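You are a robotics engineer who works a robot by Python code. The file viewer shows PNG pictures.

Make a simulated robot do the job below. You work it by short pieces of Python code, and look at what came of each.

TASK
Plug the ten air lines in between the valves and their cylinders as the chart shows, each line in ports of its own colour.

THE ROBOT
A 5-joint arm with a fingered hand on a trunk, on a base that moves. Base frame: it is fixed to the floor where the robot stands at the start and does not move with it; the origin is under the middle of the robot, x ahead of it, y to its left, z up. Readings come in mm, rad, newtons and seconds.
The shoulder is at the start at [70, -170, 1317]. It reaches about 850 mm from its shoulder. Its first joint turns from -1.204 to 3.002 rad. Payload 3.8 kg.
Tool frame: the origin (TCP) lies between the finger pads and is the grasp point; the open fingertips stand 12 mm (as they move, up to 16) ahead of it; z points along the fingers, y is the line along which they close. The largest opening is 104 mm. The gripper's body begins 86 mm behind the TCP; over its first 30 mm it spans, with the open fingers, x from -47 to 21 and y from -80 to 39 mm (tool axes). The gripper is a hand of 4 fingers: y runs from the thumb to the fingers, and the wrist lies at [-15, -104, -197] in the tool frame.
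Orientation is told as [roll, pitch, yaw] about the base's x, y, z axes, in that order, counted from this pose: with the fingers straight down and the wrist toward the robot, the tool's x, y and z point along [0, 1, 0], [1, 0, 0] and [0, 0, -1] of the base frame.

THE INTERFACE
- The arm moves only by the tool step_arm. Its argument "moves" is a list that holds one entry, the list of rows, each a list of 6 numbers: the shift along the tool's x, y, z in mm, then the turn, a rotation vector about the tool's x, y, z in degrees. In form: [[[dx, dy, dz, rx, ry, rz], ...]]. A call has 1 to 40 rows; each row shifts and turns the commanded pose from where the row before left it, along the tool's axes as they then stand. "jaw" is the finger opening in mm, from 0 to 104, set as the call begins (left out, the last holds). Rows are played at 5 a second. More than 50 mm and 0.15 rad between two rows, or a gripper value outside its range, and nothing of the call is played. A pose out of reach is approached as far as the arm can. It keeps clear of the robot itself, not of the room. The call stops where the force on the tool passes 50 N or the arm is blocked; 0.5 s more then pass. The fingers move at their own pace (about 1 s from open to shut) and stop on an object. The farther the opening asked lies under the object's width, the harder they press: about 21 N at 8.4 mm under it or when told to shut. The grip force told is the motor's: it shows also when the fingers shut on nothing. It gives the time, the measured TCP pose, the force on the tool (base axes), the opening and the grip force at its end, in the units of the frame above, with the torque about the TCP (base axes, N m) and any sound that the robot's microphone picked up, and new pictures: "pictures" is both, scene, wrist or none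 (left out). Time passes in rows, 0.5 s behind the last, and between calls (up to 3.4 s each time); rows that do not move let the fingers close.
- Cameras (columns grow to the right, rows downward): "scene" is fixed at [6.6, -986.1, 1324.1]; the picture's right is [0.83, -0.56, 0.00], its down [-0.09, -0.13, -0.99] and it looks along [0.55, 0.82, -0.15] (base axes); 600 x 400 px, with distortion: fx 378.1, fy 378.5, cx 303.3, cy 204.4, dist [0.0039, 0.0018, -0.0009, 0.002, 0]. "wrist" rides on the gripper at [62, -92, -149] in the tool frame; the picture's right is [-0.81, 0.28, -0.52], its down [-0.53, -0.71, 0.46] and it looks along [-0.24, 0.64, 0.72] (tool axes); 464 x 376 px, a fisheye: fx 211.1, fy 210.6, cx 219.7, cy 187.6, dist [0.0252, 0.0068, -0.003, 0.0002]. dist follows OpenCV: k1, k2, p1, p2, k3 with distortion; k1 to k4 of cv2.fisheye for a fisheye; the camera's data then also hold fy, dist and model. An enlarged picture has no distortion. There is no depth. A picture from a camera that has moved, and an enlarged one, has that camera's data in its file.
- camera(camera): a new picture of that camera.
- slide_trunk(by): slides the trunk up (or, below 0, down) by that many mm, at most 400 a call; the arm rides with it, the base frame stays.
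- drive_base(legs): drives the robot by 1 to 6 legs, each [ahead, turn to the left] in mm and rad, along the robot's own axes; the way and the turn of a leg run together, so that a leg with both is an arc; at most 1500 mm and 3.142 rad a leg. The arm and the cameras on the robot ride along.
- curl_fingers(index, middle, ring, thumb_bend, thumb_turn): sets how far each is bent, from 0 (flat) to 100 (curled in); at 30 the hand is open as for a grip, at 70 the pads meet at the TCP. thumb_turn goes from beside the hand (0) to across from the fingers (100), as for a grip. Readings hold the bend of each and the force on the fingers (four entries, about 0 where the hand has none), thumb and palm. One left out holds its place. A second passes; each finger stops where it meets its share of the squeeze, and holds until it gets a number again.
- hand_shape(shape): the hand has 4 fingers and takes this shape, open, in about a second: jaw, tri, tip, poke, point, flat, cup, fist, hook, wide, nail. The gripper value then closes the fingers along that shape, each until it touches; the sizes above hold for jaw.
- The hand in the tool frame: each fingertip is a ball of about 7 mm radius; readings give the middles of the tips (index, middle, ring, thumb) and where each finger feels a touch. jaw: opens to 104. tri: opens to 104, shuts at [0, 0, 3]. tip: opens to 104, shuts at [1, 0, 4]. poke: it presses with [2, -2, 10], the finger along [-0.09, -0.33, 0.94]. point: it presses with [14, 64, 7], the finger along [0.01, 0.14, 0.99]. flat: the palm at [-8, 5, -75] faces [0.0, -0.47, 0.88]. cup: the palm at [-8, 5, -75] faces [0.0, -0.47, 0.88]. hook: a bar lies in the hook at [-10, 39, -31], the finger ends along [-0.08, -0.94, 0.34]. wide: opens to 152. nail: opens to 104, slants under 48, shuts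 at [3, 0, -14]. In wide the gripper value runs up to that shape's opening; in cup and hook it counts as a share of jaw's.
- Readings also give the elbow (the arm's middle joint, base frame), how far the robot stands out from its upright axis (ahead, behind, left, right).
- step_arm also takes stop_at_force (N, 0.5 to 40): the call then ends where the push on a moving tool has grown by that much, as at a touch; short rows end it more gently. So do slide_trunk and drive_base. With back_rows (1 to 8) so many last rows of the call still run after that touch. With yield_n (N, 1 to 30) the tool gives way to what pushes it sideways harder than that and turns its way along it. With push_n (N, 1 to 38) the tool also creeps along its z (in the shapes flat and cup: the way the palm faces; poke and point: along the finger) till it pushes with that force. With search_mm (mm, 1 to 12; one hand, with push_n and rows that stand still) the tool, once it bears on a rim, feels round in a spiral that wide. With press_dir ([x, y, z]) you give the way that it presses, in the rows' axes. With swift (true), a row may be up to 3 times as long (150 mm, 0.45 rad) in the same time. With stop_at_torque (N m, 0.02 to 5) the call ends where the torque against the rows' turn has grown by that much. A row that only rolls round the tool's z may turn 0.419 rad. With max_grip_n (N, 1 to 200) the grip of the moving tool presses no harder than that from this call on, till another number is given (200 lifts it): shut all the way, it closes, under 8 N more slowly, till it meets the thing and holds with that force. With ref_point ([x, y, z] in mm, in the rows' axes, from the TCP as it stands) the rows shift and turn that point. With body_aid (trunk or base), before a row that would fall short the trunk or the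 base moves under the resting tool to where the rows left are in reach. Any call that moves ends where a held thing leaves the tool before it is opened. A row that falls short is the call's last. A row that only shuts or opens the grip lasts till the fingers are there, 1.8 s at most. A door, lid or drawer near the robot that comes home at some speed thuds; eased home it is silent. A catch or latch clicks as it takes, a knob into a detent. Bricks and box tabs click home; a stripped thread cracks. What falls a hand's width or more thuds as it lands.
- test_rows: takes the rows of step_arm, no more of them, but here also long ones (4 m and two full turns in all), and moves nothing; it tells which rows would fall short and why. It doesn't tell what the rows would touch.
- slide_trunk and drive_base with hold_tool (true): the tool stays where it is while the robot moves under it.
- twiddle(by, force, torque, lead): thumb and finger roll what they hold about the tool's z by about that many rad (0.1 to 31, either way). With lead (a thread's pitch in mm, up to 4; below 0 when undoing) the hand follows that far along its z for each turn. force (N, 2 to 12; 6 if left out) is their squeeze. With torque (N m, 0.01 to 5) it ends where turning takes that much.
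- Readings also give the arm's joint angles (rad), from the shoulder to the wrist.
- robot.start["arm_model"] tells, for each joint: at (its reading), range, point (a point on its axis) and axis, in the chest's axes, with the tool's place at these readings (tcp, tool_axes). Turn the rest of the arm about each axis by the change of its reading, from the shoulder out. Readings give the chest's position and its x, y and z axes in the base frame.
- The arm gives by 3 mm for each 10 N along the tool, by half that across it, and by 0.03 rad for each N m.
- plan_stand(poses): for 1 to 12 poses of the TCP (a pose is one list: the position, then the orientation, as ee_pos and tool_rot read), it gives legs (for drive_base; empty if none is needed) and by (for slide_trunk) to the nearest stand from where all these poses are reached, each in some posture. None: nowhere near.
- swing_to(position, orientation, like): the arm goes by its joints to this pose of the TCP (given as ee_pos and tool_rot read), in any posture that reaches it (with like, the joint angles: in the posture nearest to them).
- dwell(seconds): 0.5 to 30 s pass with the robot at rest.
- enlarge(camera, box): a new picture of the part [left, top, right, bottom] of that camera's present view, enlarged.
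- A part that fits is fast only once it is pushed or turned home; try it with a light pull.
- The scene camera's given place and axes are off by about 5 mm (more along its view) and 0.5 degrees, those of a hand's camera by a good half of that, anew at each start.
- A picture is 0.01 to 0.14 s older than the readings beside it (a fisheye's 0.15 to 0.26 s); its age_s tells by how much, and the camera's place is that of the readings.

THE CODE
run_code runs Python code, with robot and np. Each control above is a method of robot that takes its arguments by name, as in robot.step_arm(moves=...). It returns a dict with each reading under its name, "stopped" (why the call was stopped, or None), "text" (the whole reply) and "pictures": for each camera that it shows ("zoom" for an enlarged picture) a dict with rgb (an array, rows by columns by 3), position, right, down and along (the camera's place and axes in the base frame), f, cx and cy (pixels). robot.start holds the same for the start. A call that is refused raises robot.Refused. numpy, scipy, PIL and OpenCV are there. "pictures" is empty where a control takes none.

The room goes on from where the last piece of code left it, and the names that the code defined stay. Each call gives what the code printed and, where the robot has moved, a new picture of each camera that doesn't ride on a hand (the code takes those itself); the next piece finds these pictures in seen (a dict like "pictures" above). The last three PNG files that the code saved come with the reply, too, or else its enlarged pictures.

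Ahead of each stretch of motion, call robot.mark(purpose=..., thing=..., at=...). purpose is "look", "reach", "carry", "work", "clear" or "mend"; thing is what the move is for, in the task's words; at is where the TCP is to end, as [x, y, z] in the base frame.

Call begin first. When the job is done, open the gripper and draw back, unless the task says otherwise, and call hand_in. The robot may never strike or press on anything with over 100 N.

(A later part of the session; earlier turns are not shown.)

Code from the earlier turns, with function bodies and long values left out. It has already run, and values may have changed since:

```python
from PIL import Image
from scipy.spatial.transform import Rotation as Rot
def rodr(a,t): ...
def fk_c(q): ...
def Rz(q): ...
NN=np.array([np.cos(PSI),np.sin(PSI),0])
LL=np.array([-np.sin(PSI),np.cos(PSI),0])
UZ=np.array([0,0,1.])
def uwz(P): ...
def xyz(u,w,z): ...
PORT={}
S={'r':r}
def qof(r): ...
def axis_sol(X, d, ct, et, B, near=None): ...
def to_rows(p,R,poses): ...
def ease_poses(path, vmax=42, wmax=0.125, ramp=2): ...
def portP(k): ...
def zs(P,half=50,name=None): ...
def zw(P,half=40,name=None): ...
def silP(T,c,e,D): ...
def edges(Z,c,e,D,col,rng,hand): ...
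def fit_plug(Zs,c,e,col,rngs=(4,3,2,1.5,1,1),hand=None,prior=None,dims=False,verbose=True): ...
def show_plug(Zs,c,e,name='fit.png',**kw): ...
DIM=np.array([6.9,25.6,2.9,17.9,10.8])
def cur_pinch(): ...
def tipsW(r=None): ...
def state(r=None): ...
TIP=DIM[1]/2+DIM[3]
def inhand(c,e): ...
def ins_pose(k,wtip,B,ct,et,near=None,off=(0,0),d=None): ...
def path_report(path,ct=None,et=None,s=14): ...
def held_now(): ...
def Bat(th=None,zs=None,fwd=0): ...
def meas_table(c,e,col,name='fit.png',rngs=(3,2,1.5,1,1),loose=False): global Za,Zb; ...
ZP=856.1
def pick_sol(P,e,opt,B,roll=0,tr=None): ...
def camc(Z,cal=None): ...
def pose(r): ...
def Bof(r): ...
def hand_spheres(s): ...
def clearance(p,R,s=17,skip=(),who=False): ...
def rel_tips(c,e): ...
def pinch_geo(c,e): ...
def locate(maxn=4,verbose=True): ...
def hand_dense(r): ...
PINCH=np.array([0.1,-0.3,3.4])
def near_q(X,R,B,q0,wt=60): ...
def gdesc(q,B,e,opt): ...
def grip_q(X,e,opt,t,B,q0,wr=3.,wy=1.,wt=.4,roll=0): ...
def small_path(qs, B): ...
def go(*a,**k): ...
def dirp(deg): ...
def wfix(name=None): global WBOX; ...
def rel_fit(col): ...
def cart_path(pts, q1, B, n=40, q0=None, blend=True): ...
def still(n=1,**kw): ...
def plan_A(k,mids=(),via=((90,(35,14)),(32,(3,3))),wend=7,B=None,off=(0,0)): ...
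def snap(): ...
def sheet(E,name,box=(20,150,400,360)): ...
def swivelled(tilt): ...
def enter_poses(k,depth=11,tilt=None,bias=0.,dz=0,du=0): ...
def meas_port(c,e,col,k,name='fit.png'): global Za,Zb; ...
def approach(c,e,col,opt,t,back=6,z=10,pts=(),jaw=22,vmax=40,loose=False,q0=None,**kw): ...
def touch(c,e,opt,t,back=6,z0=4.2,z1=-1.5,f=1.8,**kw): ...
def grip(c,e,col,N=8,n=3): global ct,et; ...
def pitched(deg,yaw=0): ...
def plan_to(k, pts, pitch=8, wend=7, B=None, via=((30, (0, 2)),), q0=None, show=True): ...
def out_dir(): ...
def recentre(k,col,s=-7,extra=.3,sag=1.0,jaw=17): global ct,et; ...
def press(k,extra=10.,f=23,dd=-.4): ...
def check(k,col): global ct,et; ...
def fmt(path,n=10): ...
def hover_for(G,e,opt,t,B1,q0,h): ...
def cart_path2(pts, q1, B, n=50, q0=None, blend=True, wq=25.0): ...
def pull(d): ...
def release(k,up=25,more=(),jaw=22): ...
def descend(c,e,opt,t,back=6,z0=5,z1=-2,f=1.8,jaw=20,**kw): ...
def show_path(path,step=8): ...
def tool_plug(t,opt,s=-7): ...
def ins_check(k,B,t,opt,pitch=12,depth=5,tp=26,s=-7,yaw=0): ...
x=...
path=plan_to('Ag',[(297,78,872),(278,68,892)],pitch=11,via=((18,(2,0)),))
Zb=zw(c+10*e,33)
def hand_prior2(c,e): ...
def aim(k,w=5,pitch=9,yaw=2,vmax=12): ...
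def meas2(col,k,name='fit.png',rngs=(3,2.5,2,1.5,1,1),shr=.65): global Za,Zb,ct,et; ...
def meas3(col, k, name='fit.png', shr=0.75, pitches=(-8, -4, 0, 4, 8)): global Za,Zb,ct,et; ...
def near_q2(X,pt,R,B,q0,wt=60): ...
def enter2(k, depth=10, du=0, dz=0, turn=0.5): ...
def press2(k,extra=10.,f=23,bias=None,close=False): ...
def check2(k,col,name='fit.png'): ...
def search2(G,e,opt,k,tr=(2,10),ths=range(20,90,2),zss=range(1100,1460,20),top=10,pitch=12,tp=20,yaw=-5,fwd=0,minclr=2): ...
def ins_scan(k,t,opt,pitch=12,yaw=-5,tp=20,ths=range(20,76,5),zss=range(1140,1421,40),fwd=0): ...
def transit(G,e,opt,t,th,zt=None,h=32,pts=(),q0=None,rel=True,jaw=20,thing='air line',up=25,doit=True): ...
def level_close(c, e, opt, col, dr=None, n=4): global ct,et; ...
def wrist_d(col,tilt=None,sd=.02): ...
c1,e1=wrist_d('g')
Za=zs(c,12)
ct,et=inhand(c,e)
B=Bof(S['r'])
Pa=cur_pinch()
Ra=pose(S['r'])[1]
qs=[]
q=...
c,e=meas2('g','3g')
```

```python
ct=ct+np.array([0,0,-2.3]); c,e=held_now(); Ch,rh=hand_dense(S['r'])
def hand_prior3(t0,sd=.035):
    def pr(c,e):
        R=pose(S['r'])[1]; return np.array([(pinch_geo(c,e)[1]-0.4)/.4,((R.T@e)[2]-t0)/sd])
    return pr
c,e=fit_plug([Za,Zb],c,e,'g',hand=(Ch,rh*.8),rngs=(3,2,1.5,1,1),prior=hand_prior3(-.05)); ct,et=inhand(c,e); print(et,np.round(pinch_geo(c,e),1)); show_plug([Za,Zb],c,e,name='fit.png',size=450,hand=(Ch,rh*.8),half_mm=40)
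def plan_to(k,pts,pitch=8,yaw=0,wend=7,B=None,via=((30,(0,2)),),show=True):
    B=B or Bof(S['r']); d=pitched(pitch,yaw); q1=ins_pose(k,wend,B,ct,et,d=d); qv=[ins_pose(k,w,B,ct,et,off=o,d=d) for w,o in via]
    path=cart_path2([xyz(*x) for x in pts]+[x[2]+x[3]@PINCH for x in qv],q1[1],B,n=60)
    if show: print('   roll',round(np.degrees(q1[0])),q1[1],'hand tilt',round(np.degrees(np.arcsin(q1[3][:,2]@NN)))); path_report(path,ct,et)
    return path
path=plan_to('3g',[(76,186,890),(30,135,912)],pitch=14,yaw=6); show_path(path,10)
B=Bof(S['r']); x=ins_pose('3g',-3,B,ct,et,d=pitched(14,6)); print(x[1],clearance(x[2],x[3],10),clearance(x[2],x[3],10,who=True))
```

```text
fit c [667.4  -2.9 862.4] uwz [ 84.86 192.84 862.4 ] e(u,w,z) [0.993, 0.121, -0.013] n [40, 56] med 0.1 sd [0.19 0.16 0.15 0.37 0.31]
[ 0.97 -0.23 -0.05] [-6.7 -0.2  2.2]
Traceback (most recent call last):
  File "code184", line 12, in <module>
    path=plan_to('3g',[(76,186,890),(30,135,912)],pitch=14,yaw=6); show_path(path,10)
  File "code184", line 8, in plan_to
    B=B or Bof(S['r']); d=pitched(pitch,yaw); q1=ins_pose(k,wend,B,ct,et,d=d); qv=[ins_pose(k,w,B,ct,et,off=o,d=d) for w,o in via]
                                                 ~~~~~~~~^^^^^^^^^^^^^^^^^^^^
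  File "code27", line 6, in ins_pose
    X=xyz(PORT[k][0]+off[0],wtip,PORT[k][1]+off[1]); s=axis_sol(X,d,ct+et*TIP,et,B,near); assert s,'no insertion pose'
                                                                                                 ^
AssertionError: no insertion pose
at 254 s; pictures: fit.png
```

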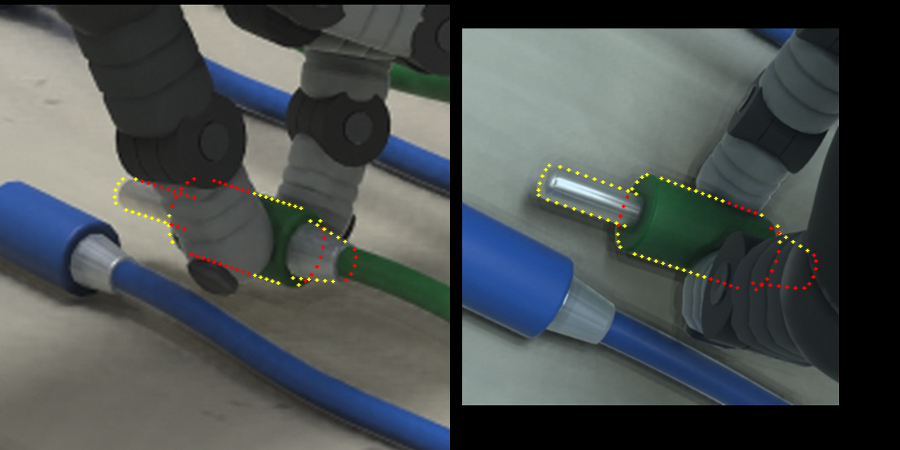

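```python
def ins_scan2(k,ths,zss,pitch=14,yaw=6,tp=16):
    print('      ',' '.join(f'{z:>22d}' for z in zss)); a2,b2=tool_plug(tp,int(np.sign(et[0]))); b2=b2+np.array([0,et[1]*.6,0]); b2/=np.linalg.norm(b2)
    for th in ths:
        row=[]
        for z in zss:
            B=Bat(th,z); o=[]
            for a,b,d,w in ((ct,et,pitched(pitch,yaw),35),(ct,et,pitched(pitch,yaw),-3),(a2,b2,NN,-20)):
                x=axis_sol(xyz(PORT[k][0],w,PORT[k][1]),d,a+b*TIP,b,B); x.sort(key=lambda y:y[1][3])
                if not x or B[3]+fk_c(x[0][1])[2][2][2]<950: o=None; break
                o.append((x[0],min(clearance(x[0][2],x[0][3],10,skip=(k,)))))
            row.append('.' if o is None else f'r{np.degrees(o[1][0][0]):.0f} e{o[1][0][1][2]:.1f}/{o[2][0][1][2]:.1f} w{o[0][0][1][3]:.2f} c{o[1][1]:.0f}')
        print(f'th {th:3d}',' '.join(f'{x:>22s}' for x in row))
ins_scan2('3g',(36,40,44,48),(1200,1230,1260,1300))
ins_scan2('3g',(36,40,44,48),(1200,1230,1260,1300),pitch=16,yaw=10)
```

```text
1200                   1230                   1260                   1300
th  36 r23 e0.5/0.5 w-1.88 c-5                      .                      .                      .
th  40 r18 e0.6/0.6 w-1.91 c-2 r18 e0.5/0.6 w-1.84 c-2 r19 e0.4/0.5 w-1.77 c-3                      .
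th  44 r14 e0.7/0.7 w-1.94 c1 r14 e0.7/0.7 w-1.88 c1 r14 e0.6/0.6 w-1.80 c1                      .
th  48                      . r9 e0.7/0.7 w-1.90 c-3 r9 e0.6/0.7 w-1.83 c-3 r11 e0.5/0.5 w-1.71 c-1
                         1200                   1230                   1260                   1300
th  36 r20 e0.6/0.5 w-1.86 c-6 r20 e0.5/0.4 w-1.79 c-6                      .                      .
th  40 r15 e0.8/0.6 w-1.89 c-3 r15 e0.7/0.6 w-1.82 c-3 r16 e0.6/0.5 w-1.74 c-3                      .
th  44 r11 e0.8/0.7 w-1.92 c-1 r10 e0.8/0.7 w-1.85 c-1 r11 e0.7/0.6 w-1.77 c-1                      .
th  48 r6 e0.9/0.8 w-1.94 c-5 r6 e0.8/0.7 w-1.88 c-5 r6 e0.8/0.7 w-1.80 c-5 r7 e0.6/0.5 w-1.69 c-4
at 254 s; pictures: none, as the robot has not moved
```

```python
H=hand_spheres(10)
for th,z,pi,ya in ((36,1200,16,10),(44,1260,16,10),(48,1300,16,10),(48,1300,20,10),(52,1300,20,10)):
    B=Bat(th,z)
    try: x=ins_pose('3g',-3,B,ct,et,d=pitched(pi,ya))
    except AssertionError: print(th,z,'none'); continue
    cl=clearance(x[2],x[3],10); wh=clearance(x[2],x[3],10,who=True); print(th,z,'roll',round(np.degrees(x[0])),x[1],np.round(cl),wh,'tilt',round(np.degrees(np.arcsin(x[3][:,2]@NN))),[np.round(uwz(x[2]+x[3]@H[i,:3])).tolist() for i in (wh[0],wh[2])])
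```

```text
36 1200 roll 20 [ 1.08  0.57  0.63 -1.64  1.65] [ 4. 47. -6.] (27, 1, 2) tilt 9 [[19.0, -6.0, 1092.0], [-42.0, 32.0, 914.0]]
44 1260 roll 11 [ 0.86  0.68  0.7  -1.58  1.79] [-1. 51. -0.] (27, 1, 2) tilt 11 [[47.0, -2.0, 1087.0], [-38.0, 34.0, 919.0]]
48 1300 roll 7 [ 0.78  0.72  0.63 -1.48  1.87] [-4. 52.  2.] (27, 1, 2) tilt 12 [[57.0, -1.0, 1084.0], [-37.0, 35.0, 920.0]]
48 1300 roll 5 [ 0.68  0.72  0.76 -1.49  1.95] [-2. 50.  2.] (27, 1, 2) tilt 16 [[62.0, 11.0, 1082.0], [-36.0, 37.0, 919.0]]
52 1300 roll 0 [ 0.6   0.78  0.8  -1.52  2.03] [-5. 52.  4.] (27, 1, 1) tilt 17 [[76.0, 12.0, 1077.0], [-28.0, 36.0, 909.0]]
at 254 s; pictures: none, as the robot has not moved
```

```python
B=Bof(S['r'])
for u,w in ((50,220),(10,220),(60,285),(0,275)):
    print(u,w,[(a,[(round(np.degrees(x[0])),round(x[1][3],1)) for x in pick_sol(xyz(u,w,ZP+6),dirp(a),1,B,tr=(-15,48))]) for a in (-70,-50,-35,-20,0,20,35,50)])
for t in (15,20,25,30):
    print(t,ins_check('3g',B,t,1,pitch=8,tp=t))
```

```text
50 220 [(-70, []), (-50, []), (-35, [(14, np.float64(-1.4)), (40, np.float64(-0.9))]), (-20, [(0, np.float64(-1.5))]), (0, [(-12, np.float64(-1.4))]), (20, []), (35, []), (50, [])]
10 220 [(-70, []), (-50, []), (-35, [(2, np.float64(-1.6)), (41, np.float64(-0.7))]), (-20, [(-7, np.float64(-1.5))]), (0, []), (20, []), (35, []), (50, [])]
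60 285 [(-70, []), (-50, []), (-35, []), (-20, [(5, np.float64(-1.5)), (44, np.float64(-0.5))]), (0, [(-8, np.float64(-1.5))]), (20, []), (35, []), (50, [])]
0 275 [(-70, []), (-50, []), (-35, [(1, np.float64(-1.6)), (31, np.float64(-1.0))]), (-20, [(-8, np.float64(-1.6)), (35, np.float64(-0.6))]), (0, []), (20, []), (35, []), (50, [])]
15 ['roll 17 q [ 0.58  0.54  1.14 -1.54  1.99] clr [59 53 33]27', 'roll 19 q [ 0.73  0.53  0.89 -1.4   1.93] clr [25 52  5]0', 'roll 21 q [ 0.9   0.53  0.64 -1.43  1.83] clr [17 57  8]27', 'roll 24 q [ 1.03  0.53  0.39 -1.29  1.79] clr [12 55  5]6']
20 ['roll 17 q [ 0.51  0.55  1.22 -1.5   2.07] clr [60 52 34]0', 'roll 19 q [ 0.65  0.54  0.99 -1.38  2.02] clr [25 51  6]0', 'roll 20 q [ 0.8   0.53  0.8  -1.44  1.91] clr [25 57  9]27', 'roll 21 q [ 0.88  0.53  0.66 -1.36  1.89] clr [12 56  6]6']
25 ['roll 19 q [ 0.45  0.56  1.29 -1.45  2.16] clr [60 50 35]0', 'roll 20 q [ 0.59  0.55  1.07 -1.34  2.11] clr [24 49  7]0', 'roll 20 q [ 0.71  0.53  0.92 -1.43  2.  ] clr [25 56 10]6', 'roll 21 q [ 0.78  0.53  0.81 -1.37  1.98] clr [12 56  6]6']
30 ['roll 21 q [ 0.4   0.57  1.34 -1.38  2.25] clr [59 45 36]0', 'roll 22 q [ 0.52  0.55  1.14 -1.28  2.2 ] clr [24 44  7]0', 'roll 21 q [ 0.64  0.54  1.02 -1.4   2.09] clr [25 55 10]0', 'roll 22 q [ 0.7   0.54  0.92 -1.34  2.07] clr [12 55  5]6']
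at 254 s; pictures: none, as the robot has not moved
```

```python
B=Bof(S['r']); X=xyz(74,190,ZP+1.5)
for a in (-18,-22,-26): print(a,[(round(np.degrees(x[0]),1),x[1]) for x in pick_sol(X,dirp(a),1,B,tr=(-5,20))])
```

```text
-18 [(np.float64(2.3), array([ 0.17,  0.46,  1.69, -1.41,  0.88]))]
-22 [(np.float64(5.3), array([ 0.16,  0.47,  1.7 , -1.4 ,  0.98]))]
-26 [(np.float64(8.8), array([ 0.14,  0.47,  1.72, -1.39,  1.08]))]
at 254 s; pictures: none, as the robot has not moved
```

```python
d2=dirp(-26); s=pick_sol(X+2*UZ,d2,1,B,tr=(-5,20))[0]; qa=grip_q(X+3*UZ,d2,1,9,B,s[1],wt=.8,roll=0); print(qa,gdesc(qa,B,d2,1))
robot.mark(purpose='mend',thing='green air line to valve 3',at=[float(x) for x in X])
path=cart_path2([],qa,B,n=20); r=go(ease_poses(path,vmax=8,wmax=.13,ramp=1),max_grip_n=15); state(); locate()
B=Bof(S['r']); Pa=cur_pinch(); q=qof(S['r']); Ra=pose(S['r'])[1]; qs=[]
for z in np.arange(1,7.5,.7): q=near_q(Pa-z*UZ,Ra,B,q); qs.append(q)
r=go([pose(S['r'])]+small_path(qs,B),jaw=16,stop_at_force=2.2); state(); locate()
c,e=meas_table(cur_pinch()*[1,1,0]+ZP*UZ+6*dirp(-16),dirp(-16),'g',rngs=(6,5,4,3,2,1.5,1,1)); print(rel_tips(c,e).round(1))
```

```text
[ 0.14  0.48  1.72 -1.4   1.08] {'yaw': -0.2, 'roll': 0.0, 't': 8.7}
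t 255.1 stop: None uwz [ 73.69 189.61 865.7 ] F(u,w,z) [-0.19  0.12 -0.8 ] w 3.1 gf 15.1 q [ 0.14  0.48  1.73 -1.4   1.08] zs 1301.4 {}
   err(u,w,z) [ 0.37 -0.4   1.75] deg [ 0.02 -0.06 -0.03] 5 rows
   tips [0.9, 8.2, 3.7] [-4.1, -12.4, 2.1] ff [15.1, 0.1, 0.0, 0.0, 16.3, 0.0] bend [68.0, 100.0, 100.0, 67.0, 100.0] touch [[-0.3, 5.0, 6.2], None, None, [-2.9, -9.0, 5.4]] T [-0.01, -0.02, 0.03]
   locate ['1b', '1g', '2b', '2g'] corr(u,w,z) [0.27 0.29 0.47] res 0.14 read- [1.7 0.9 2.3] fk- [0.8 2.1 2.1]
t 258.2 stop: stopped in row 9: the force on the tool changed by as much as was asked; the commanded pose now lies on the row's line, as far along as the tool got uwz [ 75.4  188.56 860.06] F(u,w,z) [ 0.36 -0.34  1.3 ] w 13.7 gf 0.0 q [ 0.14  0.47  1.71 -1.39  1.08] zs 1301.3 {}
   err(u,w,z) [ 1.71 -1.52  1.15] deg [ 0.01 -0.2   0.22] 11 rows
   tips [0.1, 15.3, 4.8] [-0.1, -15.8, 3.3] ff [0.0, 0.0, 0.0, 0.0, 0.7, 0.0] bend [63.0, 93.0, 95.0, 64.0, 100.0] touch [None, None, None, [-5.1, -16.8, 10.4]] T [-0.01, 0.04, 0.02]
   locate ['1b', '1g', '2g', '2b'] corr(u,w,z) [-1.48  1.13  0.92] res 0.06 read- [2.3 1.8 1.7] fk- [0.7 2.4 2.2]
  fit c [671.26  -7.19 856.07] uwz [ 80.18 189.47 856.07] e(u,w,z) [0.991, -0.131, 0.002] n [34, 56] med 0.02 sd [0.11 0.12 0.13 0.32 0.44]
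[[-10.3 -15.2   0.1]
 [ -0.9  14.5   1.6]]
at 258 s; pictures: scene, fit.png
```

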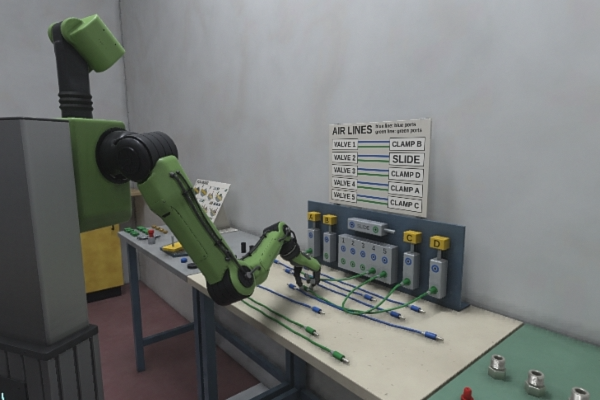

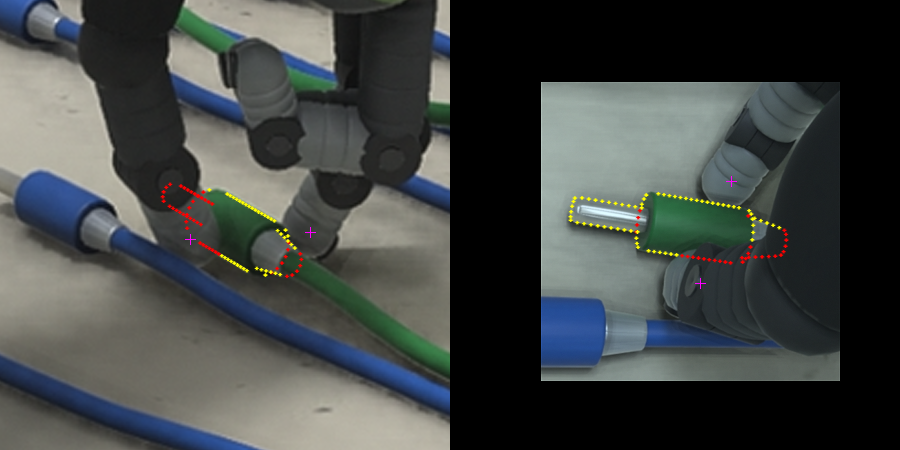

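```python
def close_on(c,e,col,N=15,n=4,shift=None):
    global ct,et
    ps=[pose(S['r'])]*n
    if shift is not None: B=Bof(S['r']); ps=small_path([near_q(cur_pinch()+shift,pose(S['r'])[1],B,qof(S['r']))],B)*n
    r=go(ps,jaw=0,max_grip_n=N); state(); locate()
    c,e=meas_table(c,e,col,rngs=(5,4,3,2,1.5,1,1)); ct,et=inhand(c,e); print('   s,y,d',np.round(pinch_geo(c,e),1),'et',et,rel_tips(c,e).round(1).tolist()); return c,e
c,e=close_on(c,dirp(-14),'g')
```

```text
t 259.8 stop: None uwz [ 75.7  188.9  860.44] F(u,w,z) [-1.23 -0.17  1.6 ] w 4.4 gf 15.0 q [ 0.14  0.47  1.71 -1.39  1.08] zs 1301.4 {}
   err(u,w,z) [ 1.82 -1.   -0.45] deg [ 0.04 -0.08  0.09] 4 rows
   tips [2.0, 10.0, 5.3] [-0.3, -13.3, 3.3] ff [15.0, 0.0, 0.0, 0.1, 14.1, 0.1] bend [66.0, 99.0, 100.0, 66.0, 100.0] touch [[0.2, 6.3, 5.1], None, None, [0.7, -9.7, 4.5]] T [0.0, 0.0, 0.0]
   locate ['1b', '1g', '2b', '2g'] corr(u,w,z) [-1.52  1.09  1.01] res 0.06 read- [2.3 1.9 1.6] fk- [0.4 3.7 2.6]
  fit c [670.53  -6.51 856.03] uwz [ 80.93 190.12 856.03] e(u,w,z) [0.985, -0.171, -0.002] n [32, 47] med 0.03 sd [0.16 0.13 0.17 0.4  0.48]
   s,y,d [-4.8  0.1  1.2] et [ 0.95 -0.28  0.15] [[-6.8, -11.4, 0.4], [-2.8, 11.7, 2.1]]
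at 260 s; pictures: scene, fit.png
```

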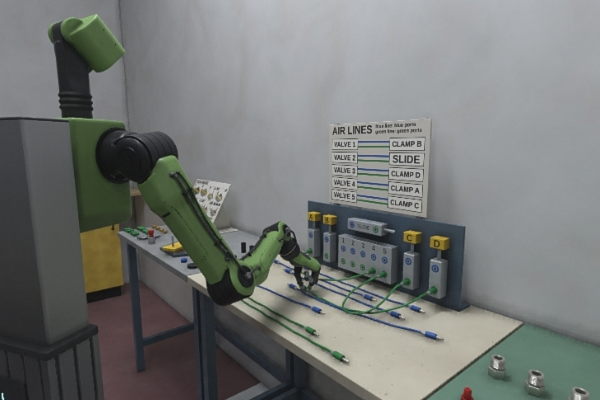

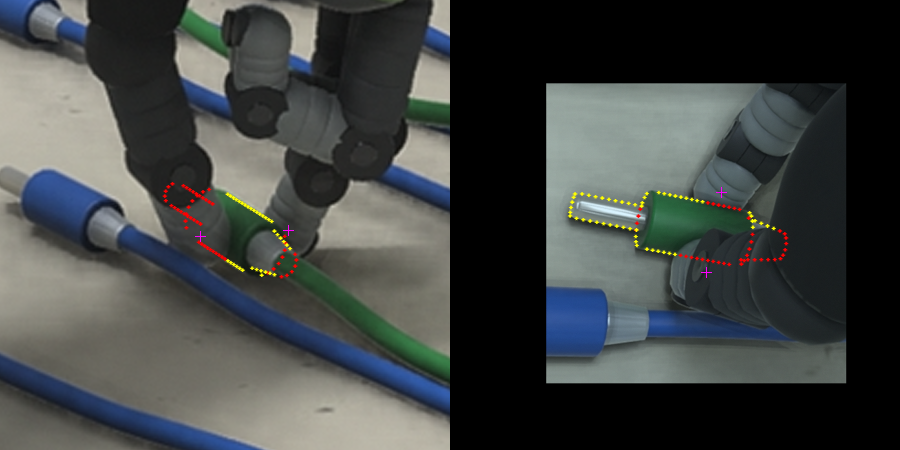

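```python
ins_scan2('3g',(36,40,44,48),(1200,1240,1270,1301),pitch=11,yaw=9,tp=20)
B=Bof(S['r'])
for pi,ya in ((11,9),(12,12),(8,12),(14,6)):
    try: x=ins_pose('3g',-3,B,ct,et,d=pitched(pi,ya))
    except AssertionError: print('none'); continue
    cl=clearance(x[2],x[3],10); wh=clearance(x[2],x[3],10,who=True); print(pi,ya,'roll',round(np.degrees(x[0])),x[1],np.round(cl),wh,'tilt',round(np.degrees(np.arcsin(x[3][:,2]@NN))),[np.round(uwz(x[2]+x[3]@H[i,:3])).tolist() for i in (wh[0],wh[2])])
```

```text
1200                   1240                   1270                   1301
th  36 r20 e0.8/0.7 w-1.87 c1 r19 e0.8/0.6 w-1.78 c1 r20 e0.7/0.5 w-1.70 c1                      .
th  40 r15 e0.9/0.8 w-1.90 c4 r15 e0.8/0.7 w-1.81 c4 r15 e0.8/0.6 w-1.73 c3 r16 e0.7/0.4 w-1.64 c3
th  44 r11 e1.0/0.8 w-1.93 c6 r11 e0.9/0.8 w-1.83 c6 r11 e0.8/0.7 w-1.76 c5 r12 e0.7/0.5 w-1.67 c5
th  48  r6 e1.0/0.9 w-1.95 c4  r6 e1.0/0.8 w-1.86 c4  r6 e0.9/0.7 w-1.78 c5  r7 e0.8/0.6 w-1.70 c5
11 9 roll 20 [ 0.93  0.53  0.56 -1.4   1.88] [12. 51.  1.] (27, 1, 2) tilt 16 [[19.0, 9.0, 1098.0], [-39.0, 39.0, 917.0]]
12 12 roll 18 [ 0.88  0.54  0.64 -1.4   1.85] [13. 51. -1.] (27, 1, 2) tilt 16 [[24.0, 14.0, 1097.0], [-41.0, 37.0, 917.0]]
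none
14 6 roll 19 [ 0.86  0.53  0.68 -1.42  1.98] [14. 49.  2.] (27, 1, 2) tilt 20 [[21.0, 18.0, 1097.0], [-37.0, 42.0, 915.0]]
at 260 s; pictures: none, as the robot has not moved
```

```python
path=plan_to('3g',[(68,186,884),(25,135,912)],pitch=14,yaw=5); show_path(path,10)
ps=ease_poses(path,vmax=40,wmax=.14); print(len(ps)); tilt0=et[2]
robot.mark(purpose='carry',thing='green air line to valve 3',at=[float(x) for x in xyz(0,18,906.4)])
r=go(ps); state(); locate()
def meas4(col,k,t0,name='fit.png',shr=.75,pitches=(-6,0,6),sd=.05):
    global ct,et,Za,Zb
    c,e=held_now(); Za=zs(c,14); Zb=zw(c+8*e,36); Ch,rh=hand_dense(S['r']); off=np.array([PORT[k][0],0,PORT[k][1]]); hd=(Ch,rh*shr); pr=hand_prior3(t0,sd)
    c1,e1=fit_plug([Zb],c,e,col,hand=(Ch,rh*.9),rngs=(6,5,4,3,2,1.5,1),prior=hand_prior3(t0,.015),verbose=False); print('     wrist+tilt prior tip',uwz(c1+e1*TIP)-off,inhand(c1,e1)[1])
    X=c1+e1*pinch_geo(c1,e1)[0]; v=camc(Zb)[0]-X; v-=e1*(v@e1); v/=np.linalg.norm(v); best=None
    for a in pitches:
        e0=e1*np.cos(np.radians(a))+v*np.sin(np.radians(a)); c0=X+e0*((c1-X)@e1)
        c2,e2=fit_plug([Za,Zb],c0,e0,col,hand=hd,rngs=(2,1.5,1,1),prior=pr,verbose=False); sc=[]
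        for Z in (Za,Zb):
            E=edges(Z,c2,e2,DIM,col,1,hd)
            if E is None or not len(E[0]): sc.append(0); continue
            d=((silP(E[0],c2,e2,DIM)[0]-E[1])*E[2]).sum(1); sc.append(float(np.exp(-.5*(d/.25)**2).sum()))
        print('     start',a,'tip',uwz(c2+e2*TIP)-off,'score',np.round(sc,1))
        if best is None or sum(sc)>best[0]: best=(sum(sc),c2,e2)
    _,c2,e2=best; ct,et=inhand(c2,e2)
    print('   et',et,'e',np.round([e2@LL,-e2@NN,e2[2]],3),'off-axis',round(float(np.degrees(np.arccos(e2@NN))),1),'s,y,d',np.round(pinch_geo(c2,e2),1),'TIP',uwz(c2+e2*TIP)-off)
    show_plug([Za,Zb],c2,e2,name=name,size=600,hand=hd,half_mm=40,extra=[portP(k)]); return c2,e2
c,e=meas4('g','3g',tilt0)
```

```text
roll 18 [ 0.8   0.53  0.78 -1.49  2.02] hand tilt 21
[[111, 185, 856], [105, 179, 880], [93, 165, 894], [75, 141, 906], [55, 114, 912], [37, 89, 911], [20, 64, 907], [7, 40, 905], [0, 17, 906]]
min clr wall 20 table 16 plugs 11 tip w min 7 z min 856
     [ 75. 190. 858.] yaw -10 pitch 0 roll 0 [ 0.14  0.47  1.71 -1.39  1.08] [153.  16.  99.]
     [ 66. 184. 888.] yaw -16 pitch 1 roll 0 [ 0.18  0.5   1.76 -1.51  1.17] [149.  46.  99.]
     [ 45. 162. 905.] yaw -30 pitch 2 roll -3 [ 0.29  0.53  1.67 -1.63  1.32] [130.  62.  99.]
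     [ 24. 133. 912.] yaw -48 pitch 3 roll -9 [ 0.45  0.53  1.45 -1.74  1.51] [106.  67.  90.]
     [  8. 104. 908.] yaw -65 pitch 3 roll -13 [ 0.62  0.53  1.15 -1.75  1.7 ] [59. 61. 63.]
     [ -4.  73. 902.] yaw -78 pitch 7 roll -17 [ 0.74  0.53  0.91 -1.64  1.89] [29. 54. 36.]
     [ -5.  43. 899.] yaw -85 pitch 14 roll -21 [ 0.8   0.53  0.78 -1.49  2.02] [20. 50. 11.]
13
t 262.9 stop: None uwz [ -3.09  43.43 901.22] F(u,w,z) [ 0.72 -0.78  0.  ] w 4.1 gf 14.6 q [ 0.8   0.53  0.78 -1.48  2.01] zs 1301.4 {}
   err(u,w,z) [ 3.01 -0.6  -0.94] deg [ 0.13 -0.03  0.09] 13 rows
   tips [2.0, 10.0, 5.3] [-0.9, -13.0, 3.0] ff [14.5, 0.1, 0.0, 0.1, 13.9, 0.0] bend [66.0, 100.0, 100.0, 66.0, 100.0] touch [[-0.2, 6.2, 5.1], None, None, [0.4, -8.3, 5.9]] T [-0.03, 0.03, 0.01]
   locate ['Sb', '3b', '2b', '4b'] corr(u,w,z) [-3.74  0.41  0.16] res 0.16 read- [3.4 2.4 2.3] fk- [2.  3.5 3.1]
     wrist+tilt prior tip [-0.29  7.86 -3.  ] [ 0.95 -0.28  0.15]
     start -6 tip [-0.24  7.4  -2.61] score [ 4.5 41.6]
     start 0 tip [-0.58  7.43 -5.07] score [ 2.9 39.6]
     start 6 tip [-0.75  7.41 -5.25] score [ 2.5 37.4]
   et [ 0.95 -0.27  0.18] e [ 0.09 -0.97  0.21] off-axis 13.1 s,y,d [-5.  -0.1  2.3] TIP [-0.24  7.4  -2.61]
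at 263 s; pictures: scene, fit.png
```

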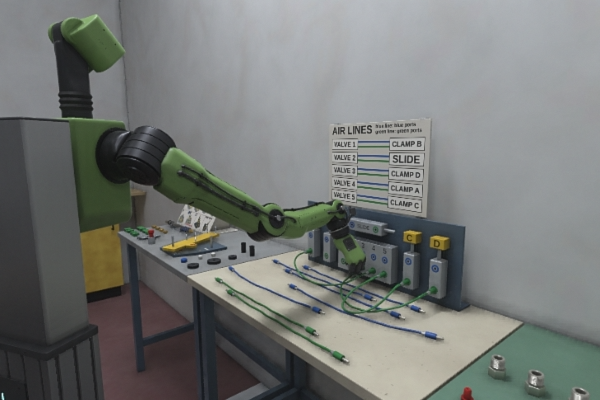

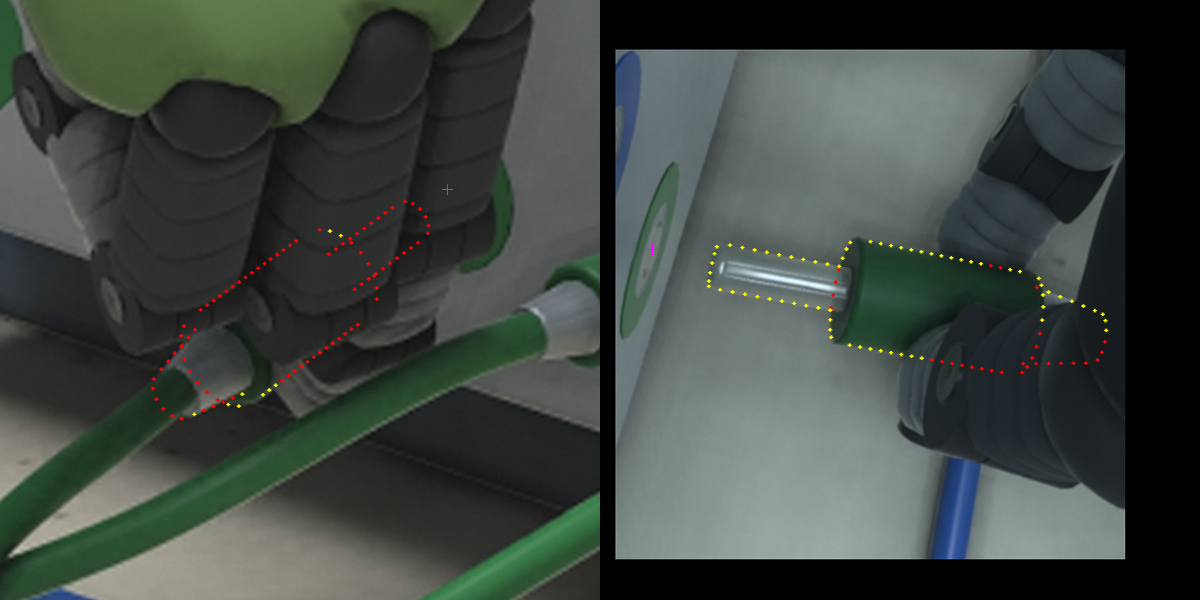

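```python
ps=enter2('3g',depth=9,dz=1.2,turn=0); print(np.round(to_rows(*pose(S['r']),ps),1))
robot.mark(purpose='work',thing='green air line into valve 3',at=[float(x) for x in xyz(0,18,906.4)])
r=go(ps,stop_at_force=4.5); state(); locate(); c,e=held_now(); print(uwz(c+e*TIP)); c,e=meas_port(c,e,'g','3g'); Zb=zw(portP('3g')-10*NN,25,'b.png')
```

```text
end q [ 0.89  0.53  0.65 -1.42  1.98] clr [19. 58.  8.] (6, 1, 2) hand tilt 20.7
[[ 2.6 -0.6  0.4  0.3 -0.2  0.2]
 [ 2.6 -0.6  0.4  0.3  0.  -0. ]
 [ 2.6 -0.2  1.1  0.3  0.  -0. ]
 [ 2.9 -3.  -2.7  0.2  0.1  0. ]
 [ 2.9 -2.8 -1.7  0.3  0.  -0. ]
 [ 1.6 -1.  -0.3  0.2  0.  -0. ]
 [ 1.4 -0.1  0.5  0.2  0.  -0. ]]
t 264.8 stop: stopped in row 7: the force on the tool changed by as much as was asked; the commanded pose now lies on the row's line, as far along as the tool got uwz [ -3.52  33.09 907.71] F(u,w,z) [-0.6   0.07  0.2 ] w 3.7 gf 14.9 q [ 0.87  0.53  0.68 -1.44  1.99] zs 1301.4 {}
   err(u,w,z) [ 0.01  3.87 -3.71] deg [-0.62  0.15 -0.21] 7 rows
   tips [1.2, 10.1, 5.2] [-0.3, -13.0, 2.6] ff [14.7, 0.0, 0.1, 0.0, 14.3, 0.0] bend [66.0, 100.0, 100.0, 67.0, 100.0] touch [[0.9, 6.4, 4.3], None, None, [1.3, -7.2, 4.6]] T [0.0, 0.05, 0.01]
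   locate ['Sb', 'Sg'] corr(u,w,z) [-0.91 -0.53  1.  ] res 0.02 read- [1.3 1.7 1.1] fk- [0.8 3.1 2.5]
[  2.05  -4.64 911.37]
  fit c [843.03 -71.48 896.6 ] uwz [ -2.49  25.75 896.6 ] e(u,w,z) [0.083, -0.931, 0.357] n [6, 37] med 0.1 sd [0.18 0.12 0.42 0.25 0.5 ]
   depth 2.8 off-axis 21.5 tips [[-4.1, -9.4, 5.9], [1.7, 11.3, 15.0]]
at 265 s; pictures: scene, fit.png, b.png
```

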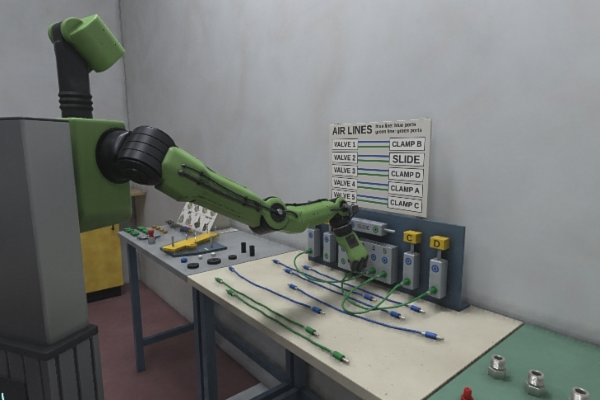

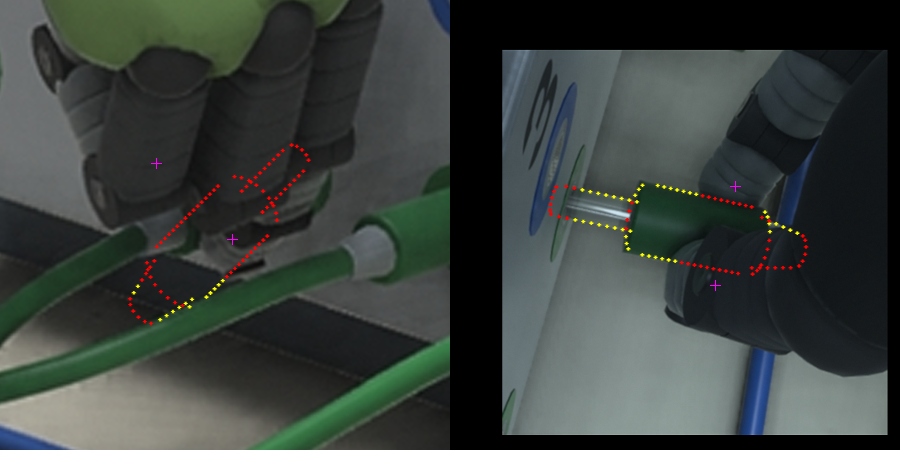

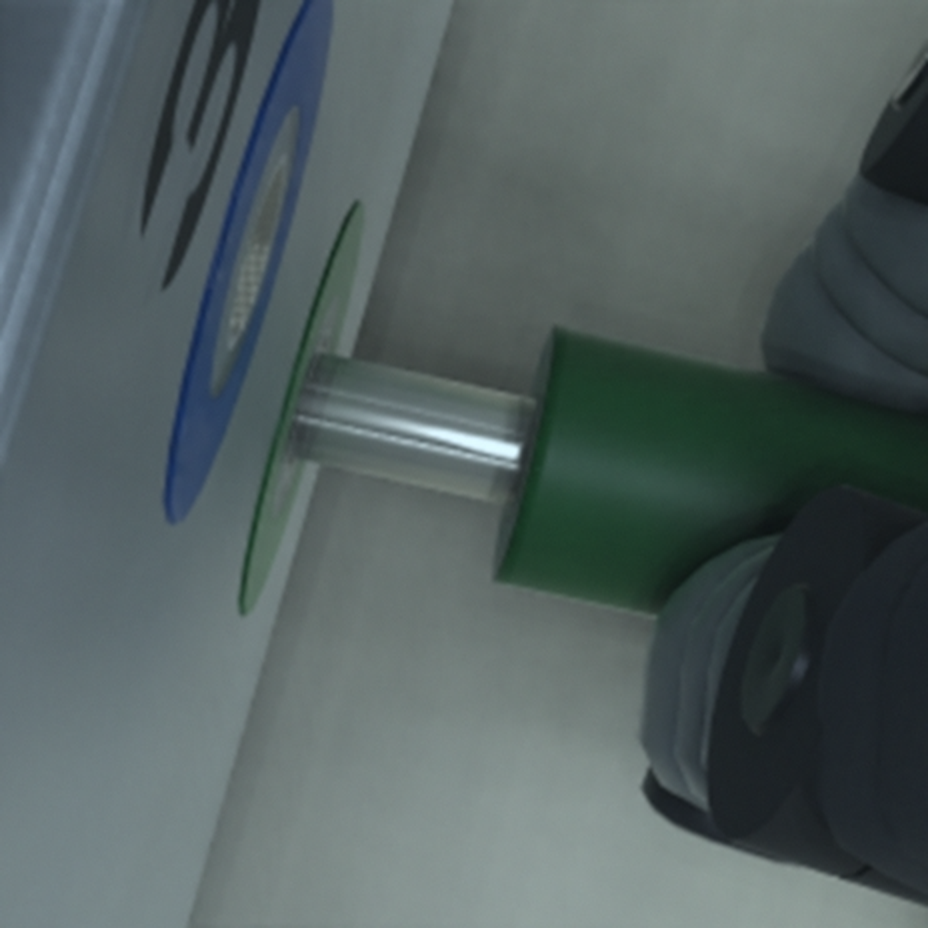

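```python
def meas_in(col,k,name='fit.png'):
    # plug between the pinch (as last measured) and the hole
    global ct,et,Za,Zb
    c,e=held_now(); s0=pinch_geo(c,e)[0]; X=c+e*s0; P=portP(k); e0=(P+2*NN-X)/np.linalg.norm(P+2*NN-X); c0=X-e0*s0; Ch,rh=hand_dense(S['r']); hd=(Ch,rh*.85)
    Za=zs(c0,14); Zb=zw(c0+5*e0,36); pr=lambda c,e: np.r_[np.cross(P+2*NN-c,e)/.4,np.cross(X-c,e)/1.2]
    c,e=fit_plug([Za,Zb],c0,e0,col,hand=hd,rngs=(3,2,1.5,1,1),prior=pr); ct,et=inhand(c,e); show_plug([Za,Zb],c,e,name=name,size=500,hand=hd,half_mm=40,extra=tipsW())
    print('   depth',round(-uwz(c+e*TIP)[1],1),'off-axis',round(np.degrees(np.arccos(e@NN)),1),'s,y,d',np.round(pinch_geo(c,e),1),'et',et); return c,e
ct=ct+np.array([0,0,-.6]); c,e=meas_in('g','3g')
```

```text
fit c [843.42 -70.09 904.98] uwz [ -1.15  25.21 904.98] e(u,w,z) [0.029, -0.999, 0.045] n [43] med 0.05 sd [0.17 0.2  1.13 0.32 1.36]
   depth 5.4 off-axis 3.0 s,y,d [-5.4 -0.2  1.4] et [ 0.93 -0.16  0.32]
at 265 s; pictures: fit.png
```

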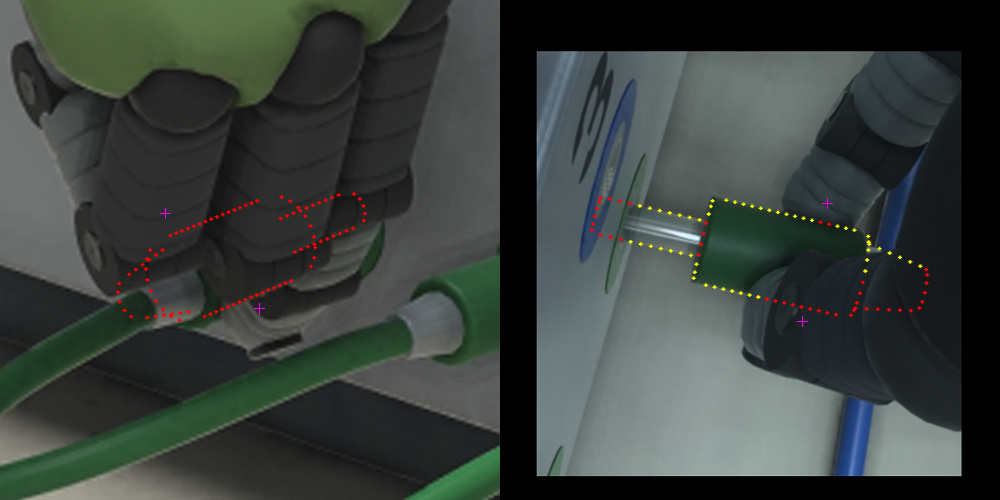

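```python
def press2(k,extra=10.,f=23,bias=None,close=False,dtilt=0):
    c,e=held_now(); s0,y0,d0=pinch_geo(c,e); B=Bof(S['r']); R=pose(S['r'])[1]; q=qof(S['r']); gp=ct+et*s0; qs=[]
    o=out_dir(); o=o-NN*(o@NN); o/=np.linalg.norm(o); bias=(np.clip(d0,-2,2.5) if bias is None else bias); X=c+e*s0
    if close: X=X+o*(d0+.3); q=near_q2(X,gp,R,B,q); qs=[q]*4; bias=d0+.3
    lat=portP(k)+o*bias-X; lat-=NN*(lat@NN); dist=uwz(c)[1]-12.3+extra; n=int(np.ceil(dist/3.6))
    for i in range(n): q=near_q2(X+NN*dist*(i+1)/n+lat*min(1,2*(i+1)/n),gp,R@rodr(np.array([0,np.sign(et[0]),0.]),np.radians(dtilt)*min(1,2*(i+1)/n)),B,q); qs.append(q)
    ps=small_path(qs,B); print('   end q',q,'clr',np.round(clearance(*ps[-3],10)),clearance(*ps[-3],10,who=True),'hand tilt',round(np.degrees(np.arcsin(ps[-3][1][:,2]@NN)),1))
    r=go(ps,stop_at_force=f,max_grip_n=200,**(dict(jaw=0) if close else {})); state(); return r
r=press2('3g',bias=1.2,dtilt=3)
if r.get('heard')=='snap': r=check2('3g','g')
```

```text
end q [ 0.94  0.53  0.54 -1.29  2.  ] clr [ 7. 55.  4.] (6, 1, 2) hand tilt 24.0
t 266.6 stop: None uwz [ -5.09  18.11 908.47] F(u,w,z) [-3.32 20.18  4.4 ] w 3.9 gf 21.0 q [ 0.94  0.53  0.53 -1.3   2.  ] zs 1300.0 {}
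   err(u,w,z) [-2.24  8.13 -0.57] deg [-0.23  0.81 -0.27] 7 rows
   tips [0.6, 8.9, 4.2] [-11.8, -9.3, 1.2] ff [19.5, 0.1, 0.0, 0.1, 21.2, 0.0] bend [68.0, 100.0, 100.0, 67.0, 100.0] touch [[0.8, 5.1, 5.8], None, None, [-12.8, -6.0, 2.0]] T [0.01, 0.17, -0.1]
at 267 s; pictures: scene
```

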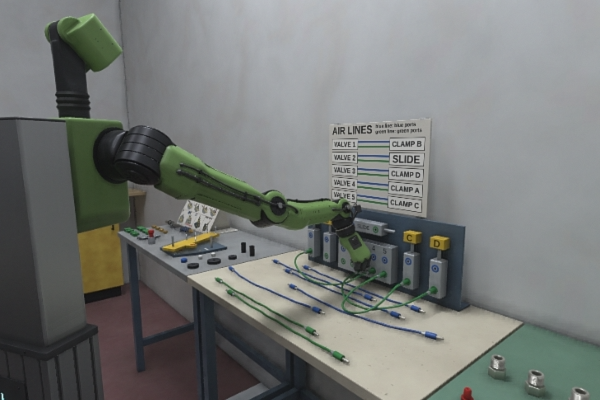

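```python
locate(); c,e=meas_port(portP('3g')-17*NN,NN,'g','3g'); Zb=zw(portP('3g')-12*NN,35,'b.png')
```

```text
locate [] corr(u,w,z) [-0.08 -0.5   0.25] res None read- [1.3 1.  1.8] fk- [-0.8 -1.  -1.5]
  fit c [844.83 -70.87 901.04] uwz [ -2.07  23.9  901.04] e(u,w,z) [0.1, -0.971, 0.217] n [5, 20] med 0.05 sd [0.26 0.12 0.38 0.27 0.5 ]
   depth 5.9 off-axis 13.8 tips [[6.6, -10.6, -0.8], [-0.7, 8.9, 7.0]]
at 267 s; pictures: fit.png, b.png
```

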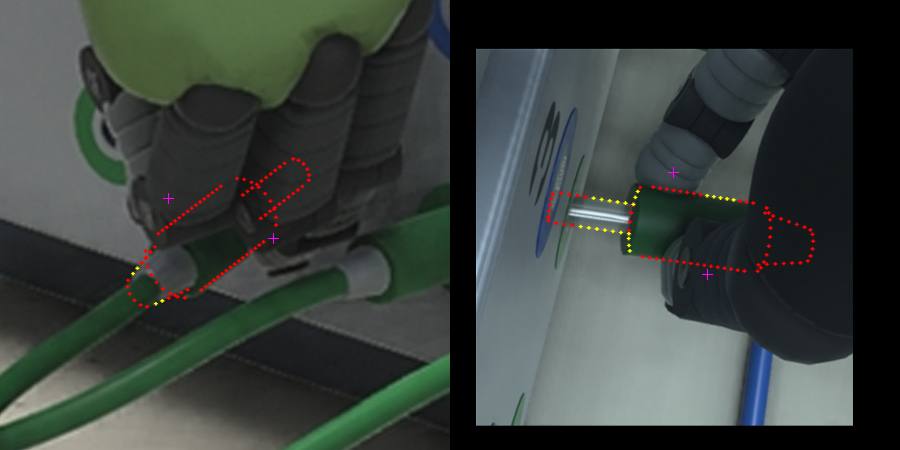

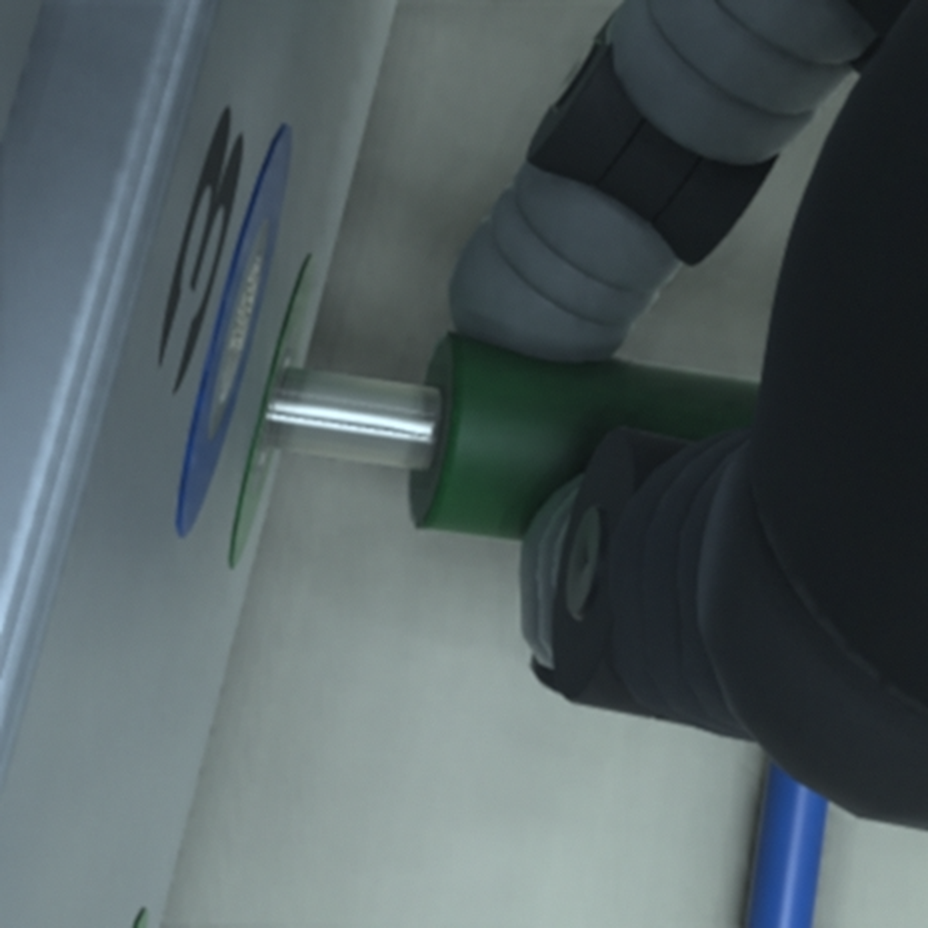

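```python
robot.mark(purpose='mend',thing='green plug in valve 3',at=[float(x) for x in xyz(0,30,906.4)])
B=Bof(S['r']); R=pose(S['r'])[1]; Pa=cur_pinch(); q=qof(S['r']); qs=[]
for f in (.4,.8,1): q=near_q(Pa+(-NN*11+LL*1.5+UZ*1.2)*f,R,B,q); qs.append(q)
r=go(small_path(qs,B)); state()
```

```text
t 267.6 stop: None uwz [ -2.89  20.8  910.2 ] F(u,w,z) [-5.51  1.11  0.3 ] w 3.9 gf 21.0 q [ 0.85  0.53  0.69 -1.38  2.03] zs 1300.6 {}
   err(u,w,z) [ 0.69 -7.79  0.23] deg [ 0.1  -1.03  0.08] 3 rows
   tips [0.6, 8.9, 4.2] [-10.1, -10.0, 1.1] ff [23.7, 0.0, 0.0, 0.0, 18.1, 0.1] bend [67.0, 100.0, 100.0, 67.0, 100.0] touch [[-0.1, 6.1, 4.8], None, None, [-9.0, -5.8, 3.5]] T [-0.01, 0.02, -0.13]
at 268 s; pictures: scene
```

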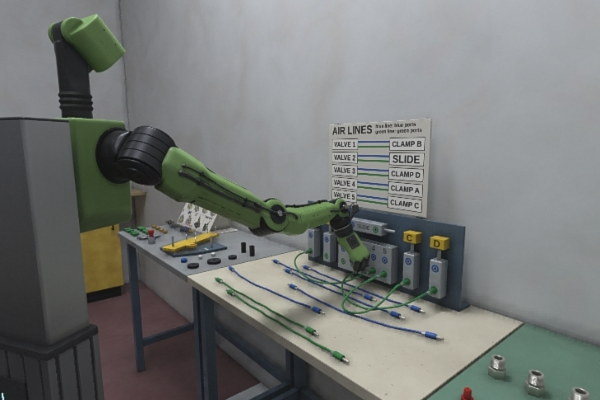

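```python
def sq_pose(X,d,t,opt,B):
    a,b=tool_plug(t,opt,0); s=axis_sol(X,d,PINCH,b,B); R=pose(S['r'])[1]; s.sort(key=lambda x:Rot.from_matrix(x[3]@R.T).magnitude()); return s[0]
B=Bof(S['r']); x=sq_pose(xyz(-2,31,903.2),NN,25,1,B); print(np.degrees(x[0]),x[1],clearance(x[2],x[3],17))
path=cart_path2([],x[1],B,n=12); r=go([pose(S['r'])]*2+ease_poses(path,vmax=6,wmax=.07,ramp=1),jaw=18); state(); locate()
c,e=meas_port(xyz(-1.5,25,903.8),pitched(6,3),'g','3g'); ct,et=inhand(c,e); print(np.round(pinch_geo(c,e),1))
```

```text
19.80243723520701 [ 0.72  0.54  0.9  -1.41  2.  ] (23.759678083399965, 52.20430883718916, 4.52643907017713)
t 271.1 stop: None uwz [ -1.66  34.19 906.46] F(u,w,z) [-0.77  0.29 -0.5 ] w 19.5 gf 0.1 q [ 0.72  0.53  0.9  -1.42  2.  ] zs 1300.2 {}
   err(u,w,z) [1.82 1.73 0.33] deg [0.06 0.44 0.13] 6 rows
   tips [0.8, 17.2, 4.6] [-0.7, -16.6, 3.0] ff [0.0, 0.0, 0.0, 0.0, 0.1, 0.0] bend [62.0, 93.0, 95.0, 62.0, 100.0] touch None T [0.0, 0.02, 0.03]
   locate ['Sb', 'Sg', '3b', '2b'] corr(u,w,z) [-1.55 -1.13  0.44] res 0.08 read- [0.4 2.  1.2] fk- [0.8 1.8 1.4]
  fit c [843.44 -70.74 903.89] uwz [ -1.79  25.26 903.89] e(u,w,z) [0.058, -0.993, 0.104] n [59] med 0.04 sd [0.23 0.13 0.73 0.26 0.96]
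   depth 5.2 off-axis 6.8 tips [[-6.7, -15.6, -5.9], [-5.6, 15.9, 6.4]]
[-6.2  0.2  0.2]
at 271 s; pictures: scene, fit.png
```

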